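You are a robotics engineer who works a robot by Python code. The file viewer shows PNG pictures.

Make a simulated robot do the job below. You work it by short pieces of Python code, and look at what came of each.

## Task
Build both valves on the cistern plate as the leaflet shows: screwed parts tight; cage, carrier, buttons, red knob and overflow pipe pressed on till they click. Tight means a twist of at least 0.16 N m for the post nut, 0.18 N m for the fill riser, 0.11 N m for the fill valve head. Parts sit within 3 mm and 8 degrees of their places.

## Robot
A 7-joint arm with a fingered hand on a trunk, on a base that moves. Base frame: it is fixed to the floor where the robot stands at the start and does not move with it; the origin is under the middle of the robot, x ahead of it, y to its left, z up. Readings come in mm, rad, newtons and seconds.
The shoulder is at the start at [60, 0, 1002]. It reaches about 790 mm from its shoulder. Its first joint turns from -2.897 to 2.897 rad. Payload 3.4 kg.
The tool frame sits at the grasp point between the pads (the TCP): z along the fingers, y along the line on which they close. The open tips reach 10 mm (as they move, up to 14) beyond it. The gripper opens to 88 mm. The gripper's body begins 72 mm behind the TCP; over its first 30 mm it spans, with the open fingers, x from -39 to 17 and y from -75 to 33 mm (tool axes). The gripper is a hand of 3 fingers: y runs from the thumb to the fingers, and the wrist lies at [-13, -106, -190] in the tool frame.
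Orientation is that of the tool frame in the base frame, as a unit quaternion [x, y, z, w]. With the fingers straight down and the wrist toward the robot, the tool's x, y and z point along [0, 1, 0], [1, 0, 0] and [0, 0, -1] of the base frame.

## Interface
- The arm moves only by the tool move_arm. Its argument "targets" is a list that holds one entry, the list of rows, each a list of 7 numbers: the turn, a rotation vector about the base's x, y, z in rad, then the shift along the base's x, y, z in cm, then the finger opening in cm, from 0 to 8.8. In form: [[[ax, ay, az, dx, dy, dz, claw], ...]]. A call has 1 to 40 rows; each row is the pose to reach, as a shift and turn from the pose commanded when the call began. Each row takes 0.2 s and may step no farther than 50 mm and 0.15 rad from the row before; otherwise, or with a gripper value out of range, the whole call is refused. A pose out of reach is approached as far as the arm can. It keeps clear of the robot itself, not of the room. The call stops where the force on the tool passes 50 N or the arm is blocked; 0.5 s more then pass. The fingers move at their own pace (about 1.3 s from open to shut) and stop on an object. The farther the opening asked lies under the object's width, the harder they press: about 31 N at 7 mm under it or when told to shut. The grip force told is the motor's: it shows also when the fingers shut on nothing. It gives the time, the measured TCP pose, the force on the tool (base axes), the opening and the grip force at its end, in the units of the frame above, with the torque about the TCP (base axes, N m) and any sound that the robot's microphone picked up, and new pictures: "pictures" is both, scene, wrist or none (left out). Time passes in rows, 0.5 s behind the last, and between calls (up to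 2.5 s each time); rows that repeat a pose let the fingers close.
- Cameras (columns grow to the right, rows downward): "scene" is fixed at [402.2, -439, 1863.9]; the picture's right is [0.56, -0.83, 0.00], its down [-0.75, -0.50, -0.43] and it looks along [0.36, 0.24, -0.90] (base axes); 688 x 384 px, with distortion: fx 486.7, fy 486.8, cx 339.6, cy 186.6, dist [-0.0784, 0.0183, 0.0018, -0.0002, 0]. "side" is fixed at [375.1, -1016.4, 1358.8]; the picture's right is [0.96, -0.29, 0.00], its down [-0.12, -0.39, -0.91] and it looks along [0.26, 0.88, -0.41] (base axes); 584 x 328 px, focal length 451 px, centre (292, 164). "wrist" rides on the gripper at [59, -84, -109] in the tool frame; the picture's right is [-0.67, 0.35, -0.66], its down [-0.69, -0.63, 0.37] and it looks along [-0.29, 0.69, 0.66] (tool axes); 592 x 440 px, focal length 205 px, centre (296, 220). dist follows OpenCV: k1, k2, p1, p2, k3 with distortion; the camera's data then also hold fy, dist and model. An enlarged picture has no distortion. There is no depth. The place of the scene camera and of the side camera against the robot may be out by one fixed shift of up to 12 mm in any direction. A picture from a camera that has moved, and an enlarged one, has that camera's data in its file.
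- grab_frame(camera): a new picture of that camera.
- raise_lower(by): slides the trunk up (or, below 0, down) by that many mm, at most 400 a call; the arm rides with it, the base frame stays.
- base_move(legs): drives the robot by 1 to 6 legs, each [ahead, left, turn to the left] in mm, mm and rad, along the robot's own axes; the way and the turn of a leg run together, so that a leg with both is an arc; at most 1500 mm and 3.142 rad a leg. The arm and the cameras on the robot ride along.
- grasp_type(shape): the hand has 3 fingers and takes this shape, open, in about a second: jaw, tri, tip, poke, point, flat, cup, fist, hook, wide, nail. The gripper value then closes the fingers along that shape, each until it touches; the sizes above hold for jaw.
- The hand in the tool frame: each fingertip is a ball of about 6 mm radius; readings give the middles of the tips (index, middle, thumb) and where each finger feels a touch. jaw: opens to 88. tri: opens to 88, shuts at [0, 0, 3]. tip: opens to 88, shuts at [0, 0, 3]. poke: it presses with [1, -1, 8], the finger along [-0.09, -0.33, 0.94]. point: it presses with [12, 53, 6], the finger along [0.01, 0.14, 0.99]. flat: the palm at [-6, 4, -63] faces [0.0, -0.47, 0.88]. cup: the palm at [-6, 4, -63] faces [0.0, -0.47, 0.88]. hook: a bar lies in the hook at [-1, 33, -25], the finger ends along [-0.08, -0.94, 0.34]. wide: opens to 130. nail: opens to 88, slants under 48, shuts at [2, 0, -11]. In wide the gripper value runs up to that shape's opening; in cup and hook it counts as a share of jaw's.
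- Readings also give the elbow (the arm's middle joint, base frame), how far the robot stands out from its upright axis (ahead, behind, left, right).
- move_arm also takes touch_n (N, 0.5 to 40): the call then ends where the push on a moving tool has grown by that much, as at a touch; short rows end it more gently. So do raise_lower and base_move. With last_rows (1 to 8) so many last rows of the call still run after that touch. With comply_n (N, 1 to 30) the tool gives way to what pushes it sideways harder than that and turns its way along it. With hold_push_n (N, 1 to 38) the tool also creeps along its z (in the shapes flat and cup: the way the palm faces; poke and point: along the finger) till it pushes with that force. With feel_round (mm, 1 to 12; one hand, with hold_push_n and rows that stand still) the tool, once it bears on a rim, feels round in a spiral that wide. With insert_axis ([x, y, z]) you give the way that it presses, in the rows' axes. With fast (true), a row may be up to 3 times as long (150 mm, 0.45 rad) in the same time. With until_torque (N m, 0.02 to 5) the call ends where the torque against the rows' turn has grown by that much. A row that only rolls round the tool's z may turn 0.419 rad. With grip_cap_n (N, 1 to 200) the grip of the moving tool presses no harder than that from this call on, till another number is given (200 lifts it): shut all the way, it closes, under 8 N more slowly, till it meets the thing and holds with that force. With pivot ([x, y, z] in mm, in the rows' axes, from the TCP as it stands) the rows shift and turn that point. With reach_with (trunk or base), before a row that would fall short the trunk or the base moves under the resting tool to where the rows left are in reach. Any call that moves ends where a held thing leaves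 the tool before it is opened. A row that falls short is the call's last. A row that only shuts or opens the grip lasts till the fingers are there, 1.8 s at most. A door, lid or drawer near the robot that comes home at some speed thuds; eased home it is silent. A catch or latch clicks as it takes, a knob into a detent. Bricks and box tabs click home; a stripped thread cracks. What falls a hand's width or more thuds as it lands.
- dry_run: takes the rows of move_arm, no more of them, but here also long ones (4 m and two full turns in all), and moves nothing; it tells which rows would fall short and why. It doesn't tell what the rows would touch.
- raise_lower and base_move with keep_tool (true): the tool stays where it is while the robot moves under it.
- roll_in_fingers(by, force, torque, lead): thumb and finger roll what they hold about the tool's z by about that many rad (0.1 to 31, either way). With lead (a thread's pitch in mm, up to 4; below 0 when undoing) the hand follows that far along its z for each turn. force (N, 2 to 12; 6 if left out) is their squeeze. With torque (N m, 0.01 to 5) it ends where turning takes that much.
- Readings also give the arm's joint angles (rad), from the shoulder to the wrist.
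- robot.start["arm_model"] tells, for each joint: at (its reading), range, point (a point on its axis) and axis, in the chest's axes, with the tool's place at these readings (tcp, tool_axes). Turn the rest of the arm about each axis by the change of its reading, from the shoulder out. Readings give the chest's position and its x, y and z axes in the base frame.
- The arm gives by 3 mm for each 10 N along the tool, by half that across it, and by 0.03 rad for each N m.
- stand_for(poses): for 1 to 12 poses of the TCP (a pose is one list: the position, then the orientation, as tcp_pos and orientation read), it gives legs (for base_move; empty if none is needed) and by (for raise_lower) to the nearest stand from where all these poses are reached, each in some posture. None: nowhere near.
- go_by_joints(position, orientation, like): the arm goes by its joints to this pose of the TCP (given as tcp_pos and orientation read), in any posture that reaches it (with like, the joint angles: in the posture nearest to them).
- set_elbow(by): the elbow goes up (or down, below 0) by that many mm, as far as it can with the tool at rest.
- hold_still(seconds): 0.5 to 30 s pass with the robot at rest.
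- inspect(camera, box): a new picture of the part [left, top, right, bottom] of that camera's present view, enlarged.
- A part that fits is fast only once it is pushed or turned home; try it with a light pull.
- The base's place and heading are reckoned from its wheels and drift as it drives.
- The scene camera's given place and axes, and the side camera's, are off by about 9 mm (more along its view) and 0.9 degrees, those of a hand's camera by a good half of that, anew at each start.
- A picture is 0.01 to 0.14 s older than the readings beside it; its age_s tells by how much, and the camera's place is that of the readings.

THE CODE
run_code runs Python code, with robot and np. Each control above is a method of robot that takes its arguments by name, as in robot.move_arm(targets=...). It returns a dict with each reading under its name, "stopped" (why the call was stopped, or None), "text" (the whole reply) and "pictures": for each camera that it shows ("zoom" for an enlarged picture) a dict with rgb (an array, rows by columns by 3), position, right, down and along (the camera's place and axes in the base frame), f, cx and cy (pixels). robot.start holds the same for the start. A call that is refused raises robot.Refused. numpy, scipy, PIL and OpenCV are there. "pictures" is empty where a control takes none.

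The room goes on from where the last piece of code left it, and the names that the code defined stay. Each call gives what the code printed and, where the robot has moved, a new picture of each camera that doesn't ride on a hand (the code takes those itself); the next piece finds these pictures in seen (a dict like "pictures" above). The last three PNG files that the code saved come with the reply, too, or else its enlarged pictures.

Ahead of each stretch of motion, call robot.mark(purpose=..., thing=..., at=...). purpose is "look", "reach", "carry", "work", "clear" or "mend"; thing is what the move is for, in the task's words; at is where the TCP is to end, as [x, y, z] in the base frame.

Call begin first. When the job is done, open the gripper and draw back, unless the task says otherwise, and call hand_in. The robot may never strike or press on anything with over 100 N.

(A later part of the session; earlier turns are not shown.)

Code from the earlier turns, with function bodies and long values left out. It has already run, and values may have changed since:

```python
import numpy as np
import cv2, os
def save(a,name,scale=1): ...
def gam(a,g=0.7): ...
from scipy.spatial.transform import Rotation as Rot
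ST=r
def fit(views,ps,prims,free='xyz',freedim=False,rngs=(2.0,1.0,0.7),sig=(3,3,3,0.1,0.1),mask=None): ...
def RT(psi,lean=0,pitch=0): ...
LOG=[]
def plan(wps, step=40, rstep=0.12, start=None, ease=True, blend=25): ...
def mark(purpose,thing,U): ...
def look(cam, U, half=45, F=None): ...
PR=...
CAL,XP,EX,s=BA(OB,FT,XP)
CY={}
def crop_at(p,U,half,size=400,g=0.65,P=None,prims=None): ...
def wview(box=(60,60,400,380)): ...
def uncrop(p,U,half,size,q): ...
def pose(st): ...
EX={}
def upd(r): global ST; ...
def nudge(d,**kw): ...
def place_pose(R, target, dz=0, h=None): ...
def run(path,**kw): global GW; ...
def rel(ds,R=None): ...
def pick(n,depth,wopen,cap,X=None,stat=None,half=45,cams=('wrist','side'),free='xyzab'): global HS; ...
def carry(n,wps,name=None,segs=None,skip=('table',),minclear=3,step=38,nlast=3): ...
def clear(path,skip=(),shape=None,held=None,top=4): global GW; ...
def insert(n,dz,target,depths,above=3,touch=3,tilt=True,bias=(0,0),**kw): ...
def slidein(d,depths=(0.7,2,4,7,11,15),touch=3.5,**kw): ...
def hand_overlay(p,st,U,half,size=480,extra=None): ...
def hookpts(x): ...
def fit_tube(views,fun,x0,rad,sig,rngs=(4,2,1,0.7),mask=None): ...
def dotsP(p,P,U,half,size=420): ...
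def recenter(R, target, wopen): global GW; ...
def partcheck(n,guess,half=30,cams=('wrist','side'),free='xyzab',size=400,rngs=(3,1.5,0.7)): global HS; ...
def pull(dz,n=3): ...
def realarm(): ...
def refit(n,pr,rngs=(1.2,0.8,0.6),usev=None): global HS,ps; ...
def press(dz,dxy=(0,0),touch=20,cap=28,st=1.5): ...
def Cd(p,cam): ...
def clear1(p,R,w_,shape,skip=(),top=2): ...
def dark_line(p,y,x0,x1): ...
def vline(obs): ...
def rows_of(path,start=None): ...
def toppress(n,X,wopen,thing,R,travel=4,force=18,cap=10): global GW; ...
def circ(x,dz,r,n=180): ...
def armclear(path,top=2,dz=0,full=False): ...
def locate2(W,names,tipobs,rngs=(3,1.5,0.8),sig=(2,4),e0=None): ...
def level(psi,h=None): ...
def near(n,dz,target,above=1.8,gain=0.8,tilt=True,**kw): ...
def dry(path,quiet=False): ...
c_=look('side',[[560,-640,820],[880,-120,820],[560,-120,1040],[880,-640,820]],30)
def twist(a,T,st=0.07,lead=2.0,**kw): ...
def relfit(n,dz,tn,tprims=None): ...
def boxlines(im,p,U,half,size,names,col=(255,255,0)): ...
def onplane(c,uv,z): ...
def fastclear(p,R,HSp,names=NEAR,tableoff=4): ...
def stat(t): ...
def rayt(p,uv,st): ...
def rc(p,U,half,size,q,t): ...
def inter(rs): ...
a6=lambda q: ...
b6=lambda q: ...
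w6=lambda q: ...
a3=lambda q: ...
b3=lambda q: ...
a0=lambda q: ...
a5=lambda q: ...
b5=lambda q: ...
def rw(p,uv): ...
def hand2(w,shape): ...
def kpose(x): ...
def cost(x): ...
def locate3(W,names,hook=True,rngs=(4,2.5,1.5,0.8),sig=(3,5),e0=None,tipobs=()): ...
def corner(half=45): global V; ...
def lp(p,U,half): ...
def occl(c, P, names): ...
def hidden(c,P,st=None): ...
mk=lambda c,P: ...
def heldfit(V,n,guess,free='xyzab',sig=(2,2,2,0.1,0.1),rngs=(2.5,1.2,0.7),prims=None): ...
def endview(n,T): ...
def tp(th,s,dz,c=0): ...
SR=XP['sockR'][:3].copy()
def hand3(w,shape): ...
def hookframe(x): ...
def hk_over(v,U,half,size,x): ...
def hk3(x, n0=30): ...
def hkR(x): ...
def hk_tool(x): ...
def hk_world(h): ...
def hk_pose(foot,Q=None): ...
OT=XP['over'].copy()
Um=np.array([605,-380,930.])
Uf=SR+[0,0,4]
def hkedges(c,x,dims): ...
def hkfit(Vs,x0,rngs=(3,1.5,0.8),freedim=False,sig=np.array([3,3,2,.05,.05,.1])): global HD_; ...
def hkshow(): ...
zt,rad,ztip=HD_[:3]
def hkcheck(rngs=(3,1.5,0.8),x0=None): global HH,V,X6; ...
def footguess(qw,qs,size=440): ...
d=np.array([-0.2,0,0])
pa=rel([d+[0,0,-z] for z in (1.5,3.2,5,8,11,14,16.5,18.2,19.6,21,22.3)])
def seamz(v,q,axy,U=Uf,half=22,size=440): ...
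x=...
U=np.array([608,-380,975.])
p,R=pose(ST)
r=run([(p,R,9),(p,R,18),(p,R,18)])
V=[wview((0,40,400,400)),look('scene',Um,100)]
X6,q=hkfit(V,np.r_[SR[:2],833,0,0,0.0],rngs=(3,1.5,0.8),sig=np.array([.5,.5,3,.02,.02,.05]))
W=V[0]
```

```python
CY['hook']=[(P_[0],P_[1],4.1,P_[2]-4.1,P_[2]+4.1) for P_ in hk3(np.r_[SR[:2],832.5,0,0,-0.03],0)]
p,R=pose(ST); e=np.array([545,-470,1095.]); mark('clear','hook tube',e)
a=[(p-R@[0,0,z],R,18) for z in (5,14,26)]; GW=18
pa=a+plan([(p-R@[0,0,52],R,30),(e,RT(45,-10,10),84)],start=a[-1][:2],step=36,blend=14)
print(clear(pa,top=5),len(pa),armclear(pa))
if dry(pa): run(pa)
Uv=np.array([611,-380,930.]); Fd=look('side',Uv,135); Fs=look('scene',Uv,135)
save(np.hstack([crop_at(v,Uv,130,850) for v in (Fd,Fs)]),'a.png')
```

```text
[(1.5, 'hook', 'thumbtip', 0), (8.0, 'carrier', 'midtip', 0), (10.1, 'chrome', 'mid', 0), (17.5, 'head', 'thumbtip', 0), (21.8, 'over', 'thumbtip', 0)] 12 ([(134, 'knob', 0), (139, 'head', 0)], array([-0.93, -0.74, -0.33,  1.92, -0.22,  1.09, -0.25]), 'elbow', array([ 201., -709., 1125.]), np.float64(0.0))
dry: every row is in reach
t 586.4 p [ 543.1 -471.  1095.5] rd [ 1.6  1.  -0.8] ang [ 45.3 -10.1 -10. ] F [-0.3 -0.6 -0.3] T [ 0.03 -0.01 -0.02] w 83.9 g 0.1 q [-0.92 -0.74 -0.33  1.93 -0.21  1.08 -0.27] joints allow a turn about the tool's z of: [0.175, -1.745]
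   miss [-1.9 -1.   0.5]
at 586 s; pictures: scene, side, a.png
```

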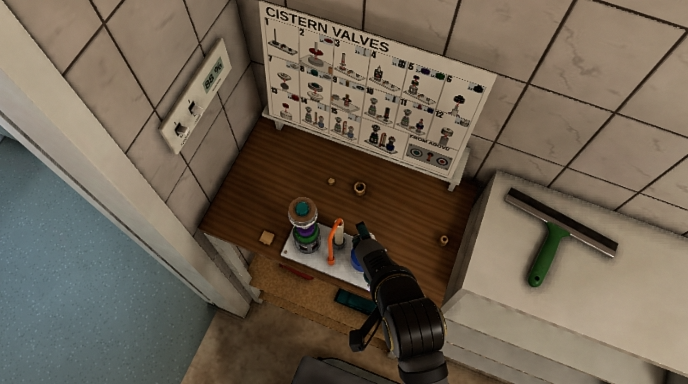

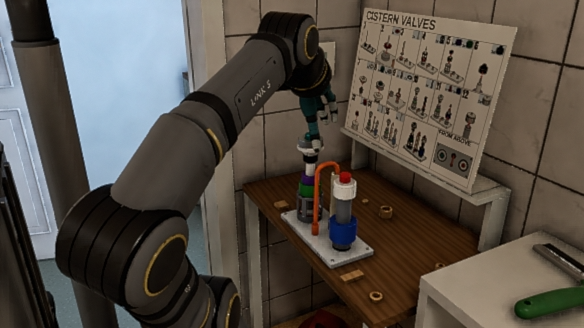

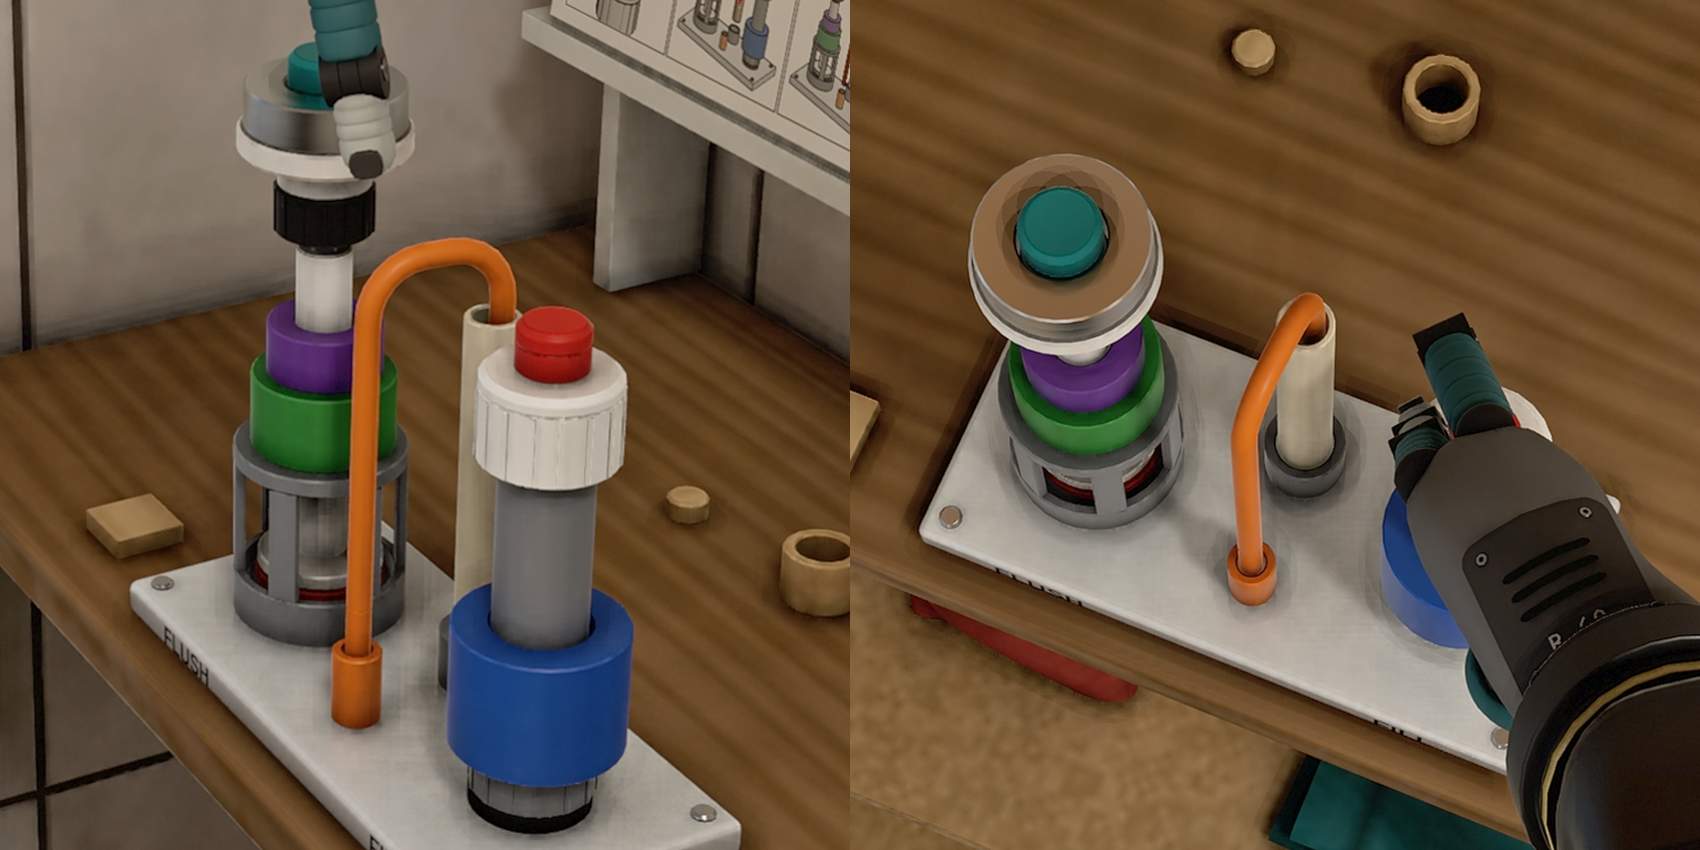

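```python
Wf=wview((0,0,592,440)); locate3(Wf,['blue','head','sockR','sockO','purple','green','teal'],hook=False,e0=[0.5,-0.5,0,0,0,0],sig=(2,4))
V=[Wf,Fs,Fd]; X6,q=hkfit(V,np.r_[SR[:2],832.6,0,0.012,-0.02],rngs=(3,1.5,0.8),sig=np.array([.7,.7,3,.02,.02,.05])); tip=X6[:3]+hkR(X6)@[2*rad,0,ztip]; print('hook',X6.round(3),q,'foot off',(X6[:2]-SR[:2]).round(1),'tip',(tip-OT).round(1))
for n in ['teal','chrome','purple','green','cage','over','knob','head','blue']:
    prs=PR[n] if n!='over' else PR[n][:4]
    a,_,q=fit(V,XP[n][:3],prs,free='xyz',rngs=(1.5,0.8),mask=lambda c,P:~hidden(c,P)&~occl(c,P,[k for k in ['head','knob','riser','blue','chrome','carrier'] if k!=n and not(n in('teal','chrome') and k in('chrome','carrier')) and not (n=='knob' and k=='head')])); print(n,a[:3].round(1),(a[:3]-XP[n][:3]).round(1),q)
n1=robot.grab_frame(camera='scene')['pictures']['scene']['rgb']; n0=robot.start['pictures']['scene']['rgb']
save(np.vstack([cv2.resize(gam(x,0.7),None,fx=1.6,fy=1.6) for x in (n0,n1)]),'a.png')
save(crop_at(Wf,Uv+[0,0,10],150,900),'b.png'); print(clear1(*pose(ST),84,'jaw',top=2))
```

```text
locate3 [ 1.4 -0.2 -1.1  0.5 -2.5  3.1] n 750 med 0.29 tips [] ['blue', 'green', 'head', 'purple', 'sockO', 'sockR', 'teal']
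hook [ 587.381 -380.895  833.237   -0.017    0.023   -0.079] (np.float64(0.24), 220, 332, [113, 112, 97]) foot off [-0.3 -0.5] tip [  1.9  -1.9 -15.8]
teal [ 613.5 -313.8 1029.5] [ 1.   0.8 -0.5] (0.33, 124, 221)
chrome [ 613.7 -314.5 1019.1] [ 1.1  0.2 -0.8] (0.43, 149, 307)
purple [ 613.  -314.8  938.2] [ 0.6 -0.2  0.7] (0.3, 178, 300)
green [ 612.7 -314.9  920.3] [ 0.3 -0.3  0.3] (0.3, 165, 290)
cage [ 611.8 -315.   893.8] [-0.6 -0.4 -0.2] (0.31, 106, 184)
over [ 633.8 -380.6  962.1] [-0.   0.1  0.5] (0.22, 254, 347)
knob [ 611.8 -444.5  992.5] [-0.   0.   0.1] (0.13, 196, 220)
head [ 611.8 -444.8  985. ] [-0.  -0.4  0.2] (0.2, 102, 150)
blue [ 611.8 -444.4  893.8] [ 0.1 -0.1  0.1] (0.16, 171, 214)
[(105.7, 'knob', 'midtip'), (114.5, 'head', 'midtip')]
at 586 s; pictures: a.png, b.png
```

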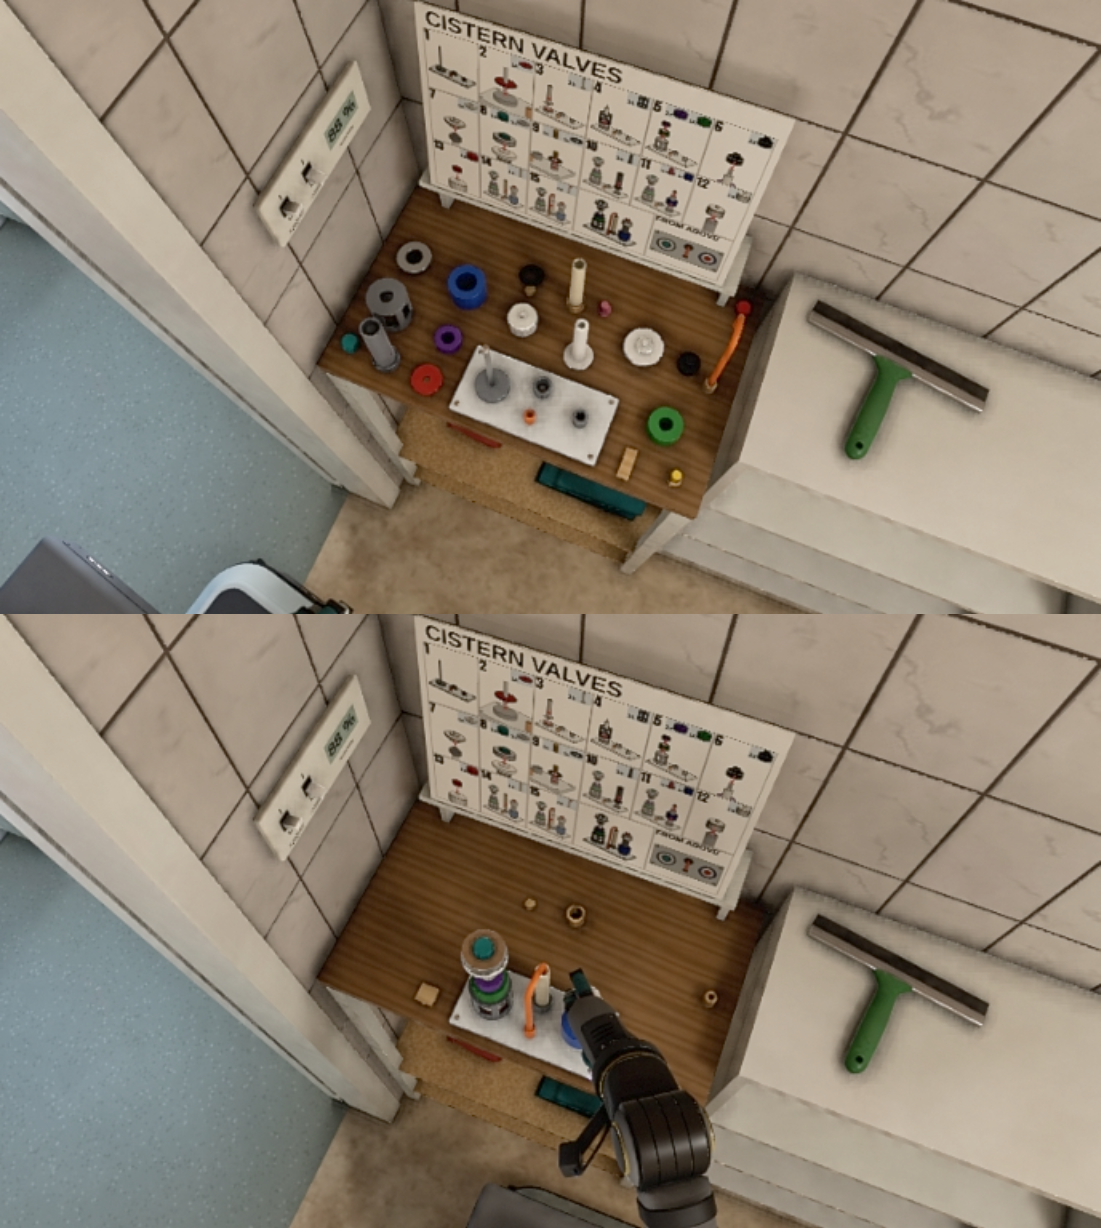

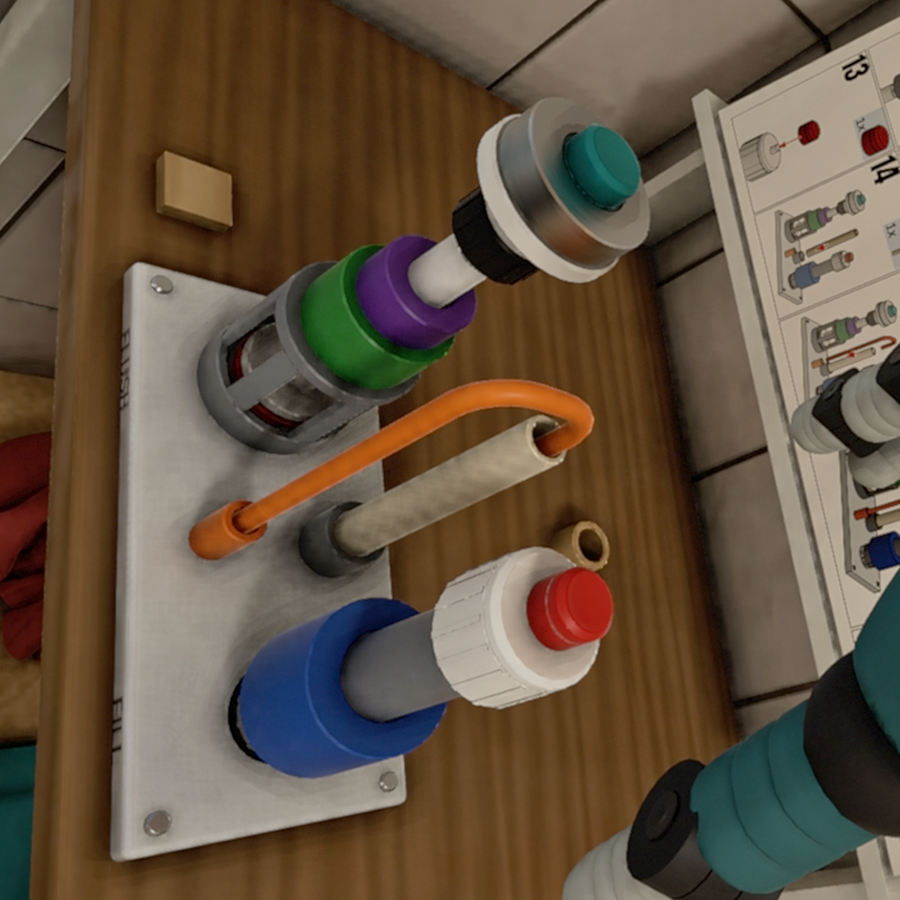

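```python
X7=X6.copy(); r=upd(robot.hold_still(seconds=5))
V=[wview((0,0,592,440)),look('scene',Um,100),look('side',Um,100)]; locate3(V[0],['blue','head','sockR','sockO','over','knob','green'],hook=False,e0=EX[LOG[-2]['clock']],sig=(2,4))
sg=np.array([.7,.7,3,.02,.02,.05])
for use in ([0,1,2],[1,2]):
    x,q=hkfit([V[i] for i in use],X7,rngs=(2.5,1.5,0.8,0.6),sig=sg); tip=x[:3]+hkR(x)@[2*rad,0,ztip]; print(use,x.round(3),q,'angle',np.degrees(Rot.from_matrix(hkR(x)).magnitude()).round(1),'tip',(tip-OT).round(1))
X6=x
save(np.vstack([np.hstack([hk_over(v,U_,h_,470,hk3(X6,26)) for v in V]) for U_,h_ in ((np.array([610,-380,965.]),40),(SR+[0,0,10],30))]),'a.png')
```

```text
t 591.4 p [ 544.6 -470.  1095.6] rd [ 0.2  0.2 -0.9] ang [ 45.3 -10.  -10.1] F [-0.1 -0.  -0.1] T [-0.02  0.02  0.  ] w 83.9 g 0.1 q [-0.92 -0.74 -0.34  1.93 -0.21  1.08 -0.27]
locate3 [ 0.4 -1.5 -1.3 -0.7 -2.1  0.5] n 806 med 0.23 tips [] ['blue', 'green', 'head', 'knob', 'over', 'sockO', 'sockR']
[0, 1, 2] [ 587.12  -380.857  833.21    -0.018    0.027   -0.087] (np.float64(0.24), 225, 331, [114, 112, 95]) angle 5.3 tip [  2.1  -2.1 -16. ]
[1, 2] [ 587.527 -380.349  833.363   -0.014    0.024   -0.092] (np.float64(0.17), 183, 224, [117, 97]) angle 5.5 tip [  2.1  -2.3 -15.7]
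at 591 s; pictures: scene, side, a.png
```

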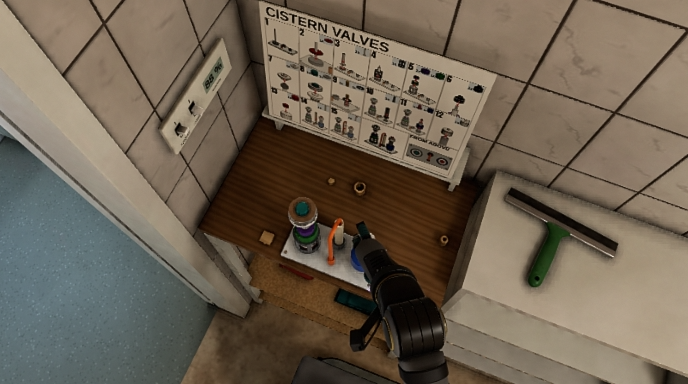

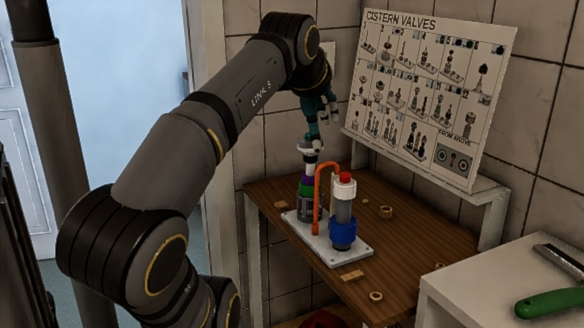

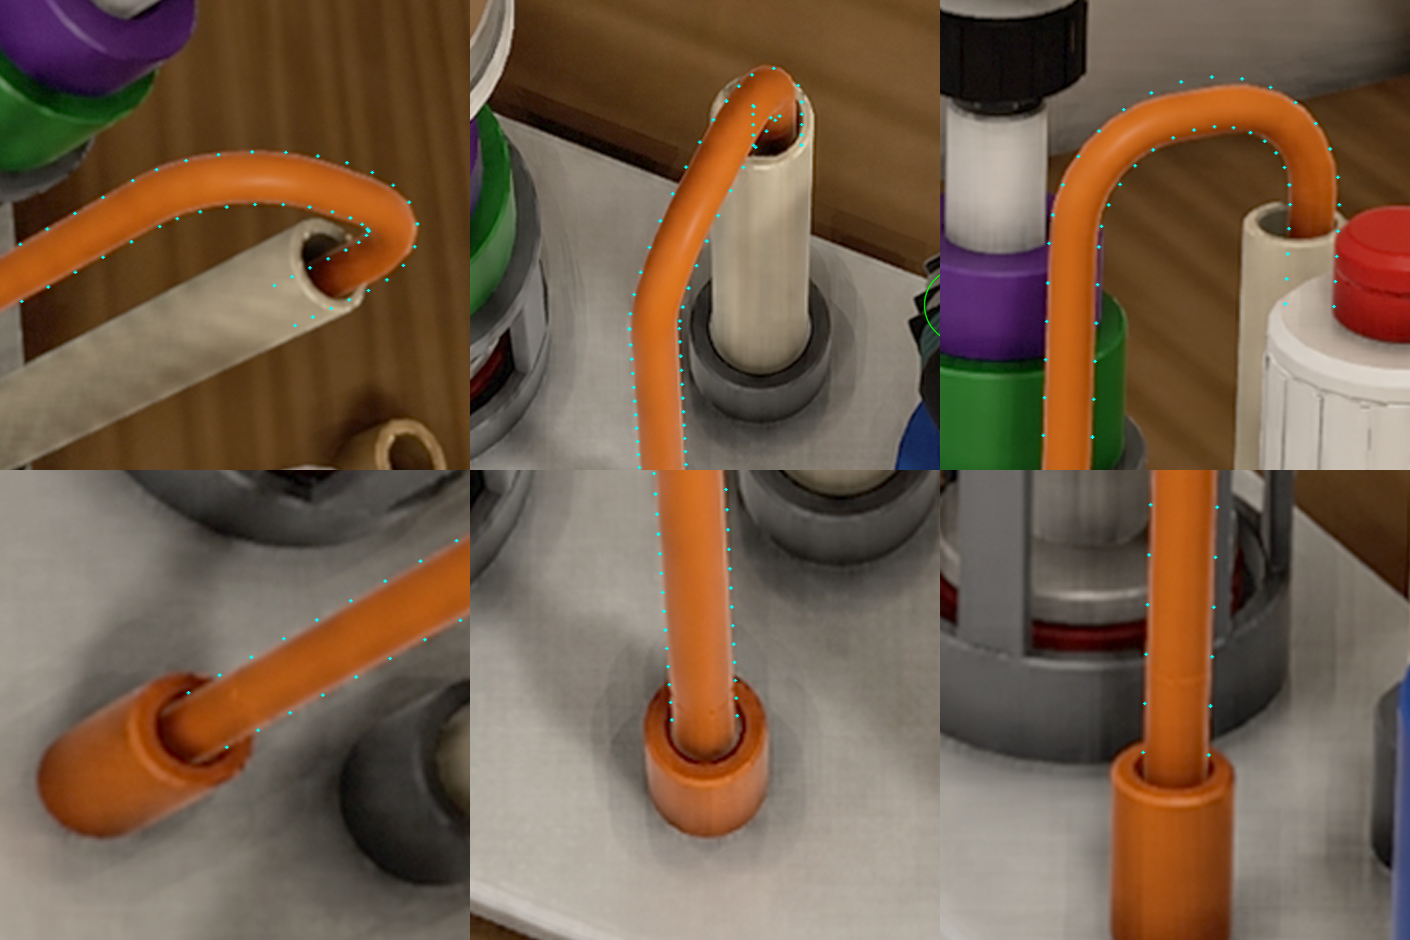

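```python
xa,q=hkfit([Fs,Fd],X6,rngs=(1.5,0.8,0.6),sig=sg); print('t586',xa.round(3),q)
xb,q=hkfit(V[1:],X6,rngs=(1.5,0.8,0.6),sig=sg); print('t591',xb.round(3),q)
r=upd(robot.hold_still(seconds=15)); V2=[look('scene',Um,100),look('side',Um,100)]
xc,q=hkfit(V2,X6,rngs=(1.5,0.8,0.6),sig=sg); print('now ',xc.round(3),q,np.degrees(Rot.from_matrix(hkR(xc)).magnitude()).round(1))
save(np.vstack([np.hstack([crop_at(v,np.array([610,-380,965.]),38,450) for v in vs]) for vs in ((Fs,V[1],V2[0]),(Fd,V[2],V2[1]))]),'a.png')
```

```text
t586 [ 587.364 -380.771  833.851   -0.017    0.025   -0.089] (np.float64(0.17), 174, 217, [109, 98])
t591 [ 587.538 -380.366  833.392   -0.014    0.024   -0.092] (np.float64(0.18), 181, 221, [114, 97])
t 606.4 p [ 544.6 -470.  1095.6] rd [ 0.2  0.2 -0.9] ang [ 45.3 -10.  -10.1] F [ 0.  0. -0.] T [ 0.01 -0.02 -0.01] w 83.9 g 0.1 q [-0.92 -0.74 -0.34  1.93 -0.21  1.08 -0.27]
now  [ 587.575 -380.346  833.476   -0.014    0.024   -0.086] (np.float64(0.17), 174, 219, [111, 98]) 5.2
at 606 s; pictures: scene, side, a.png
```

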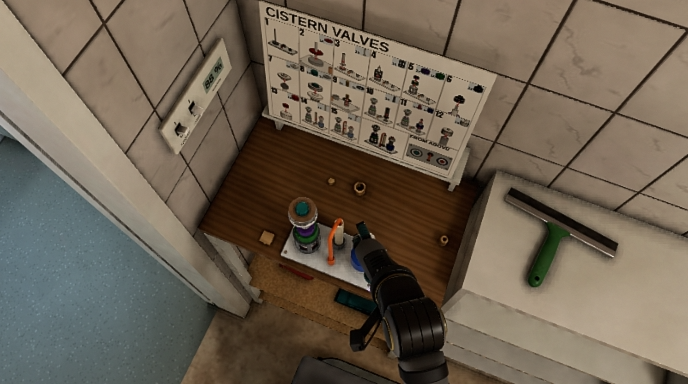

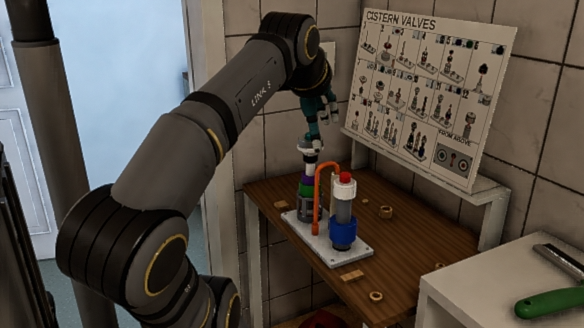

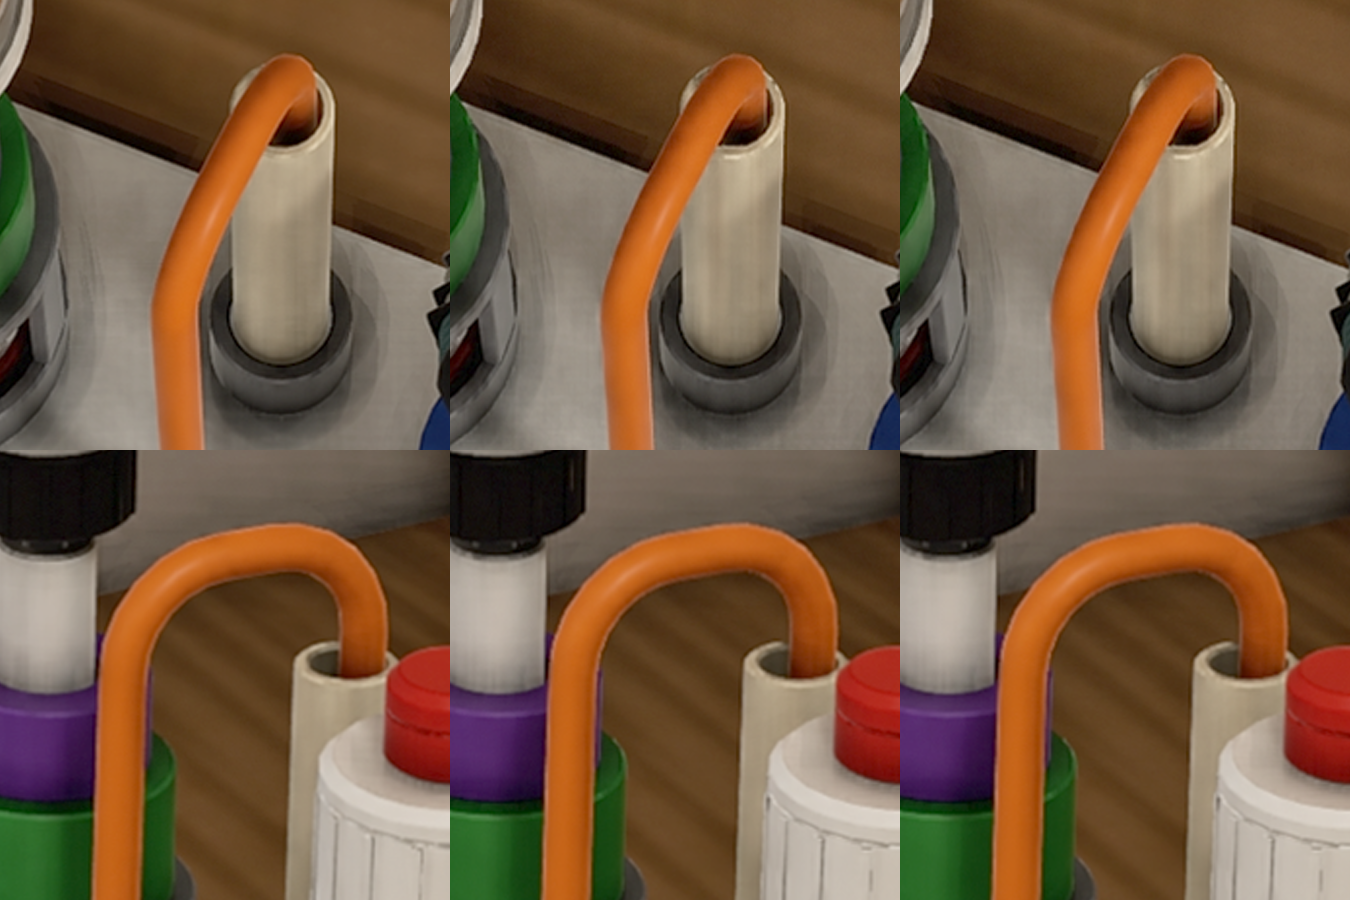

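Request:
hand_in()

```text
Handed in.
```

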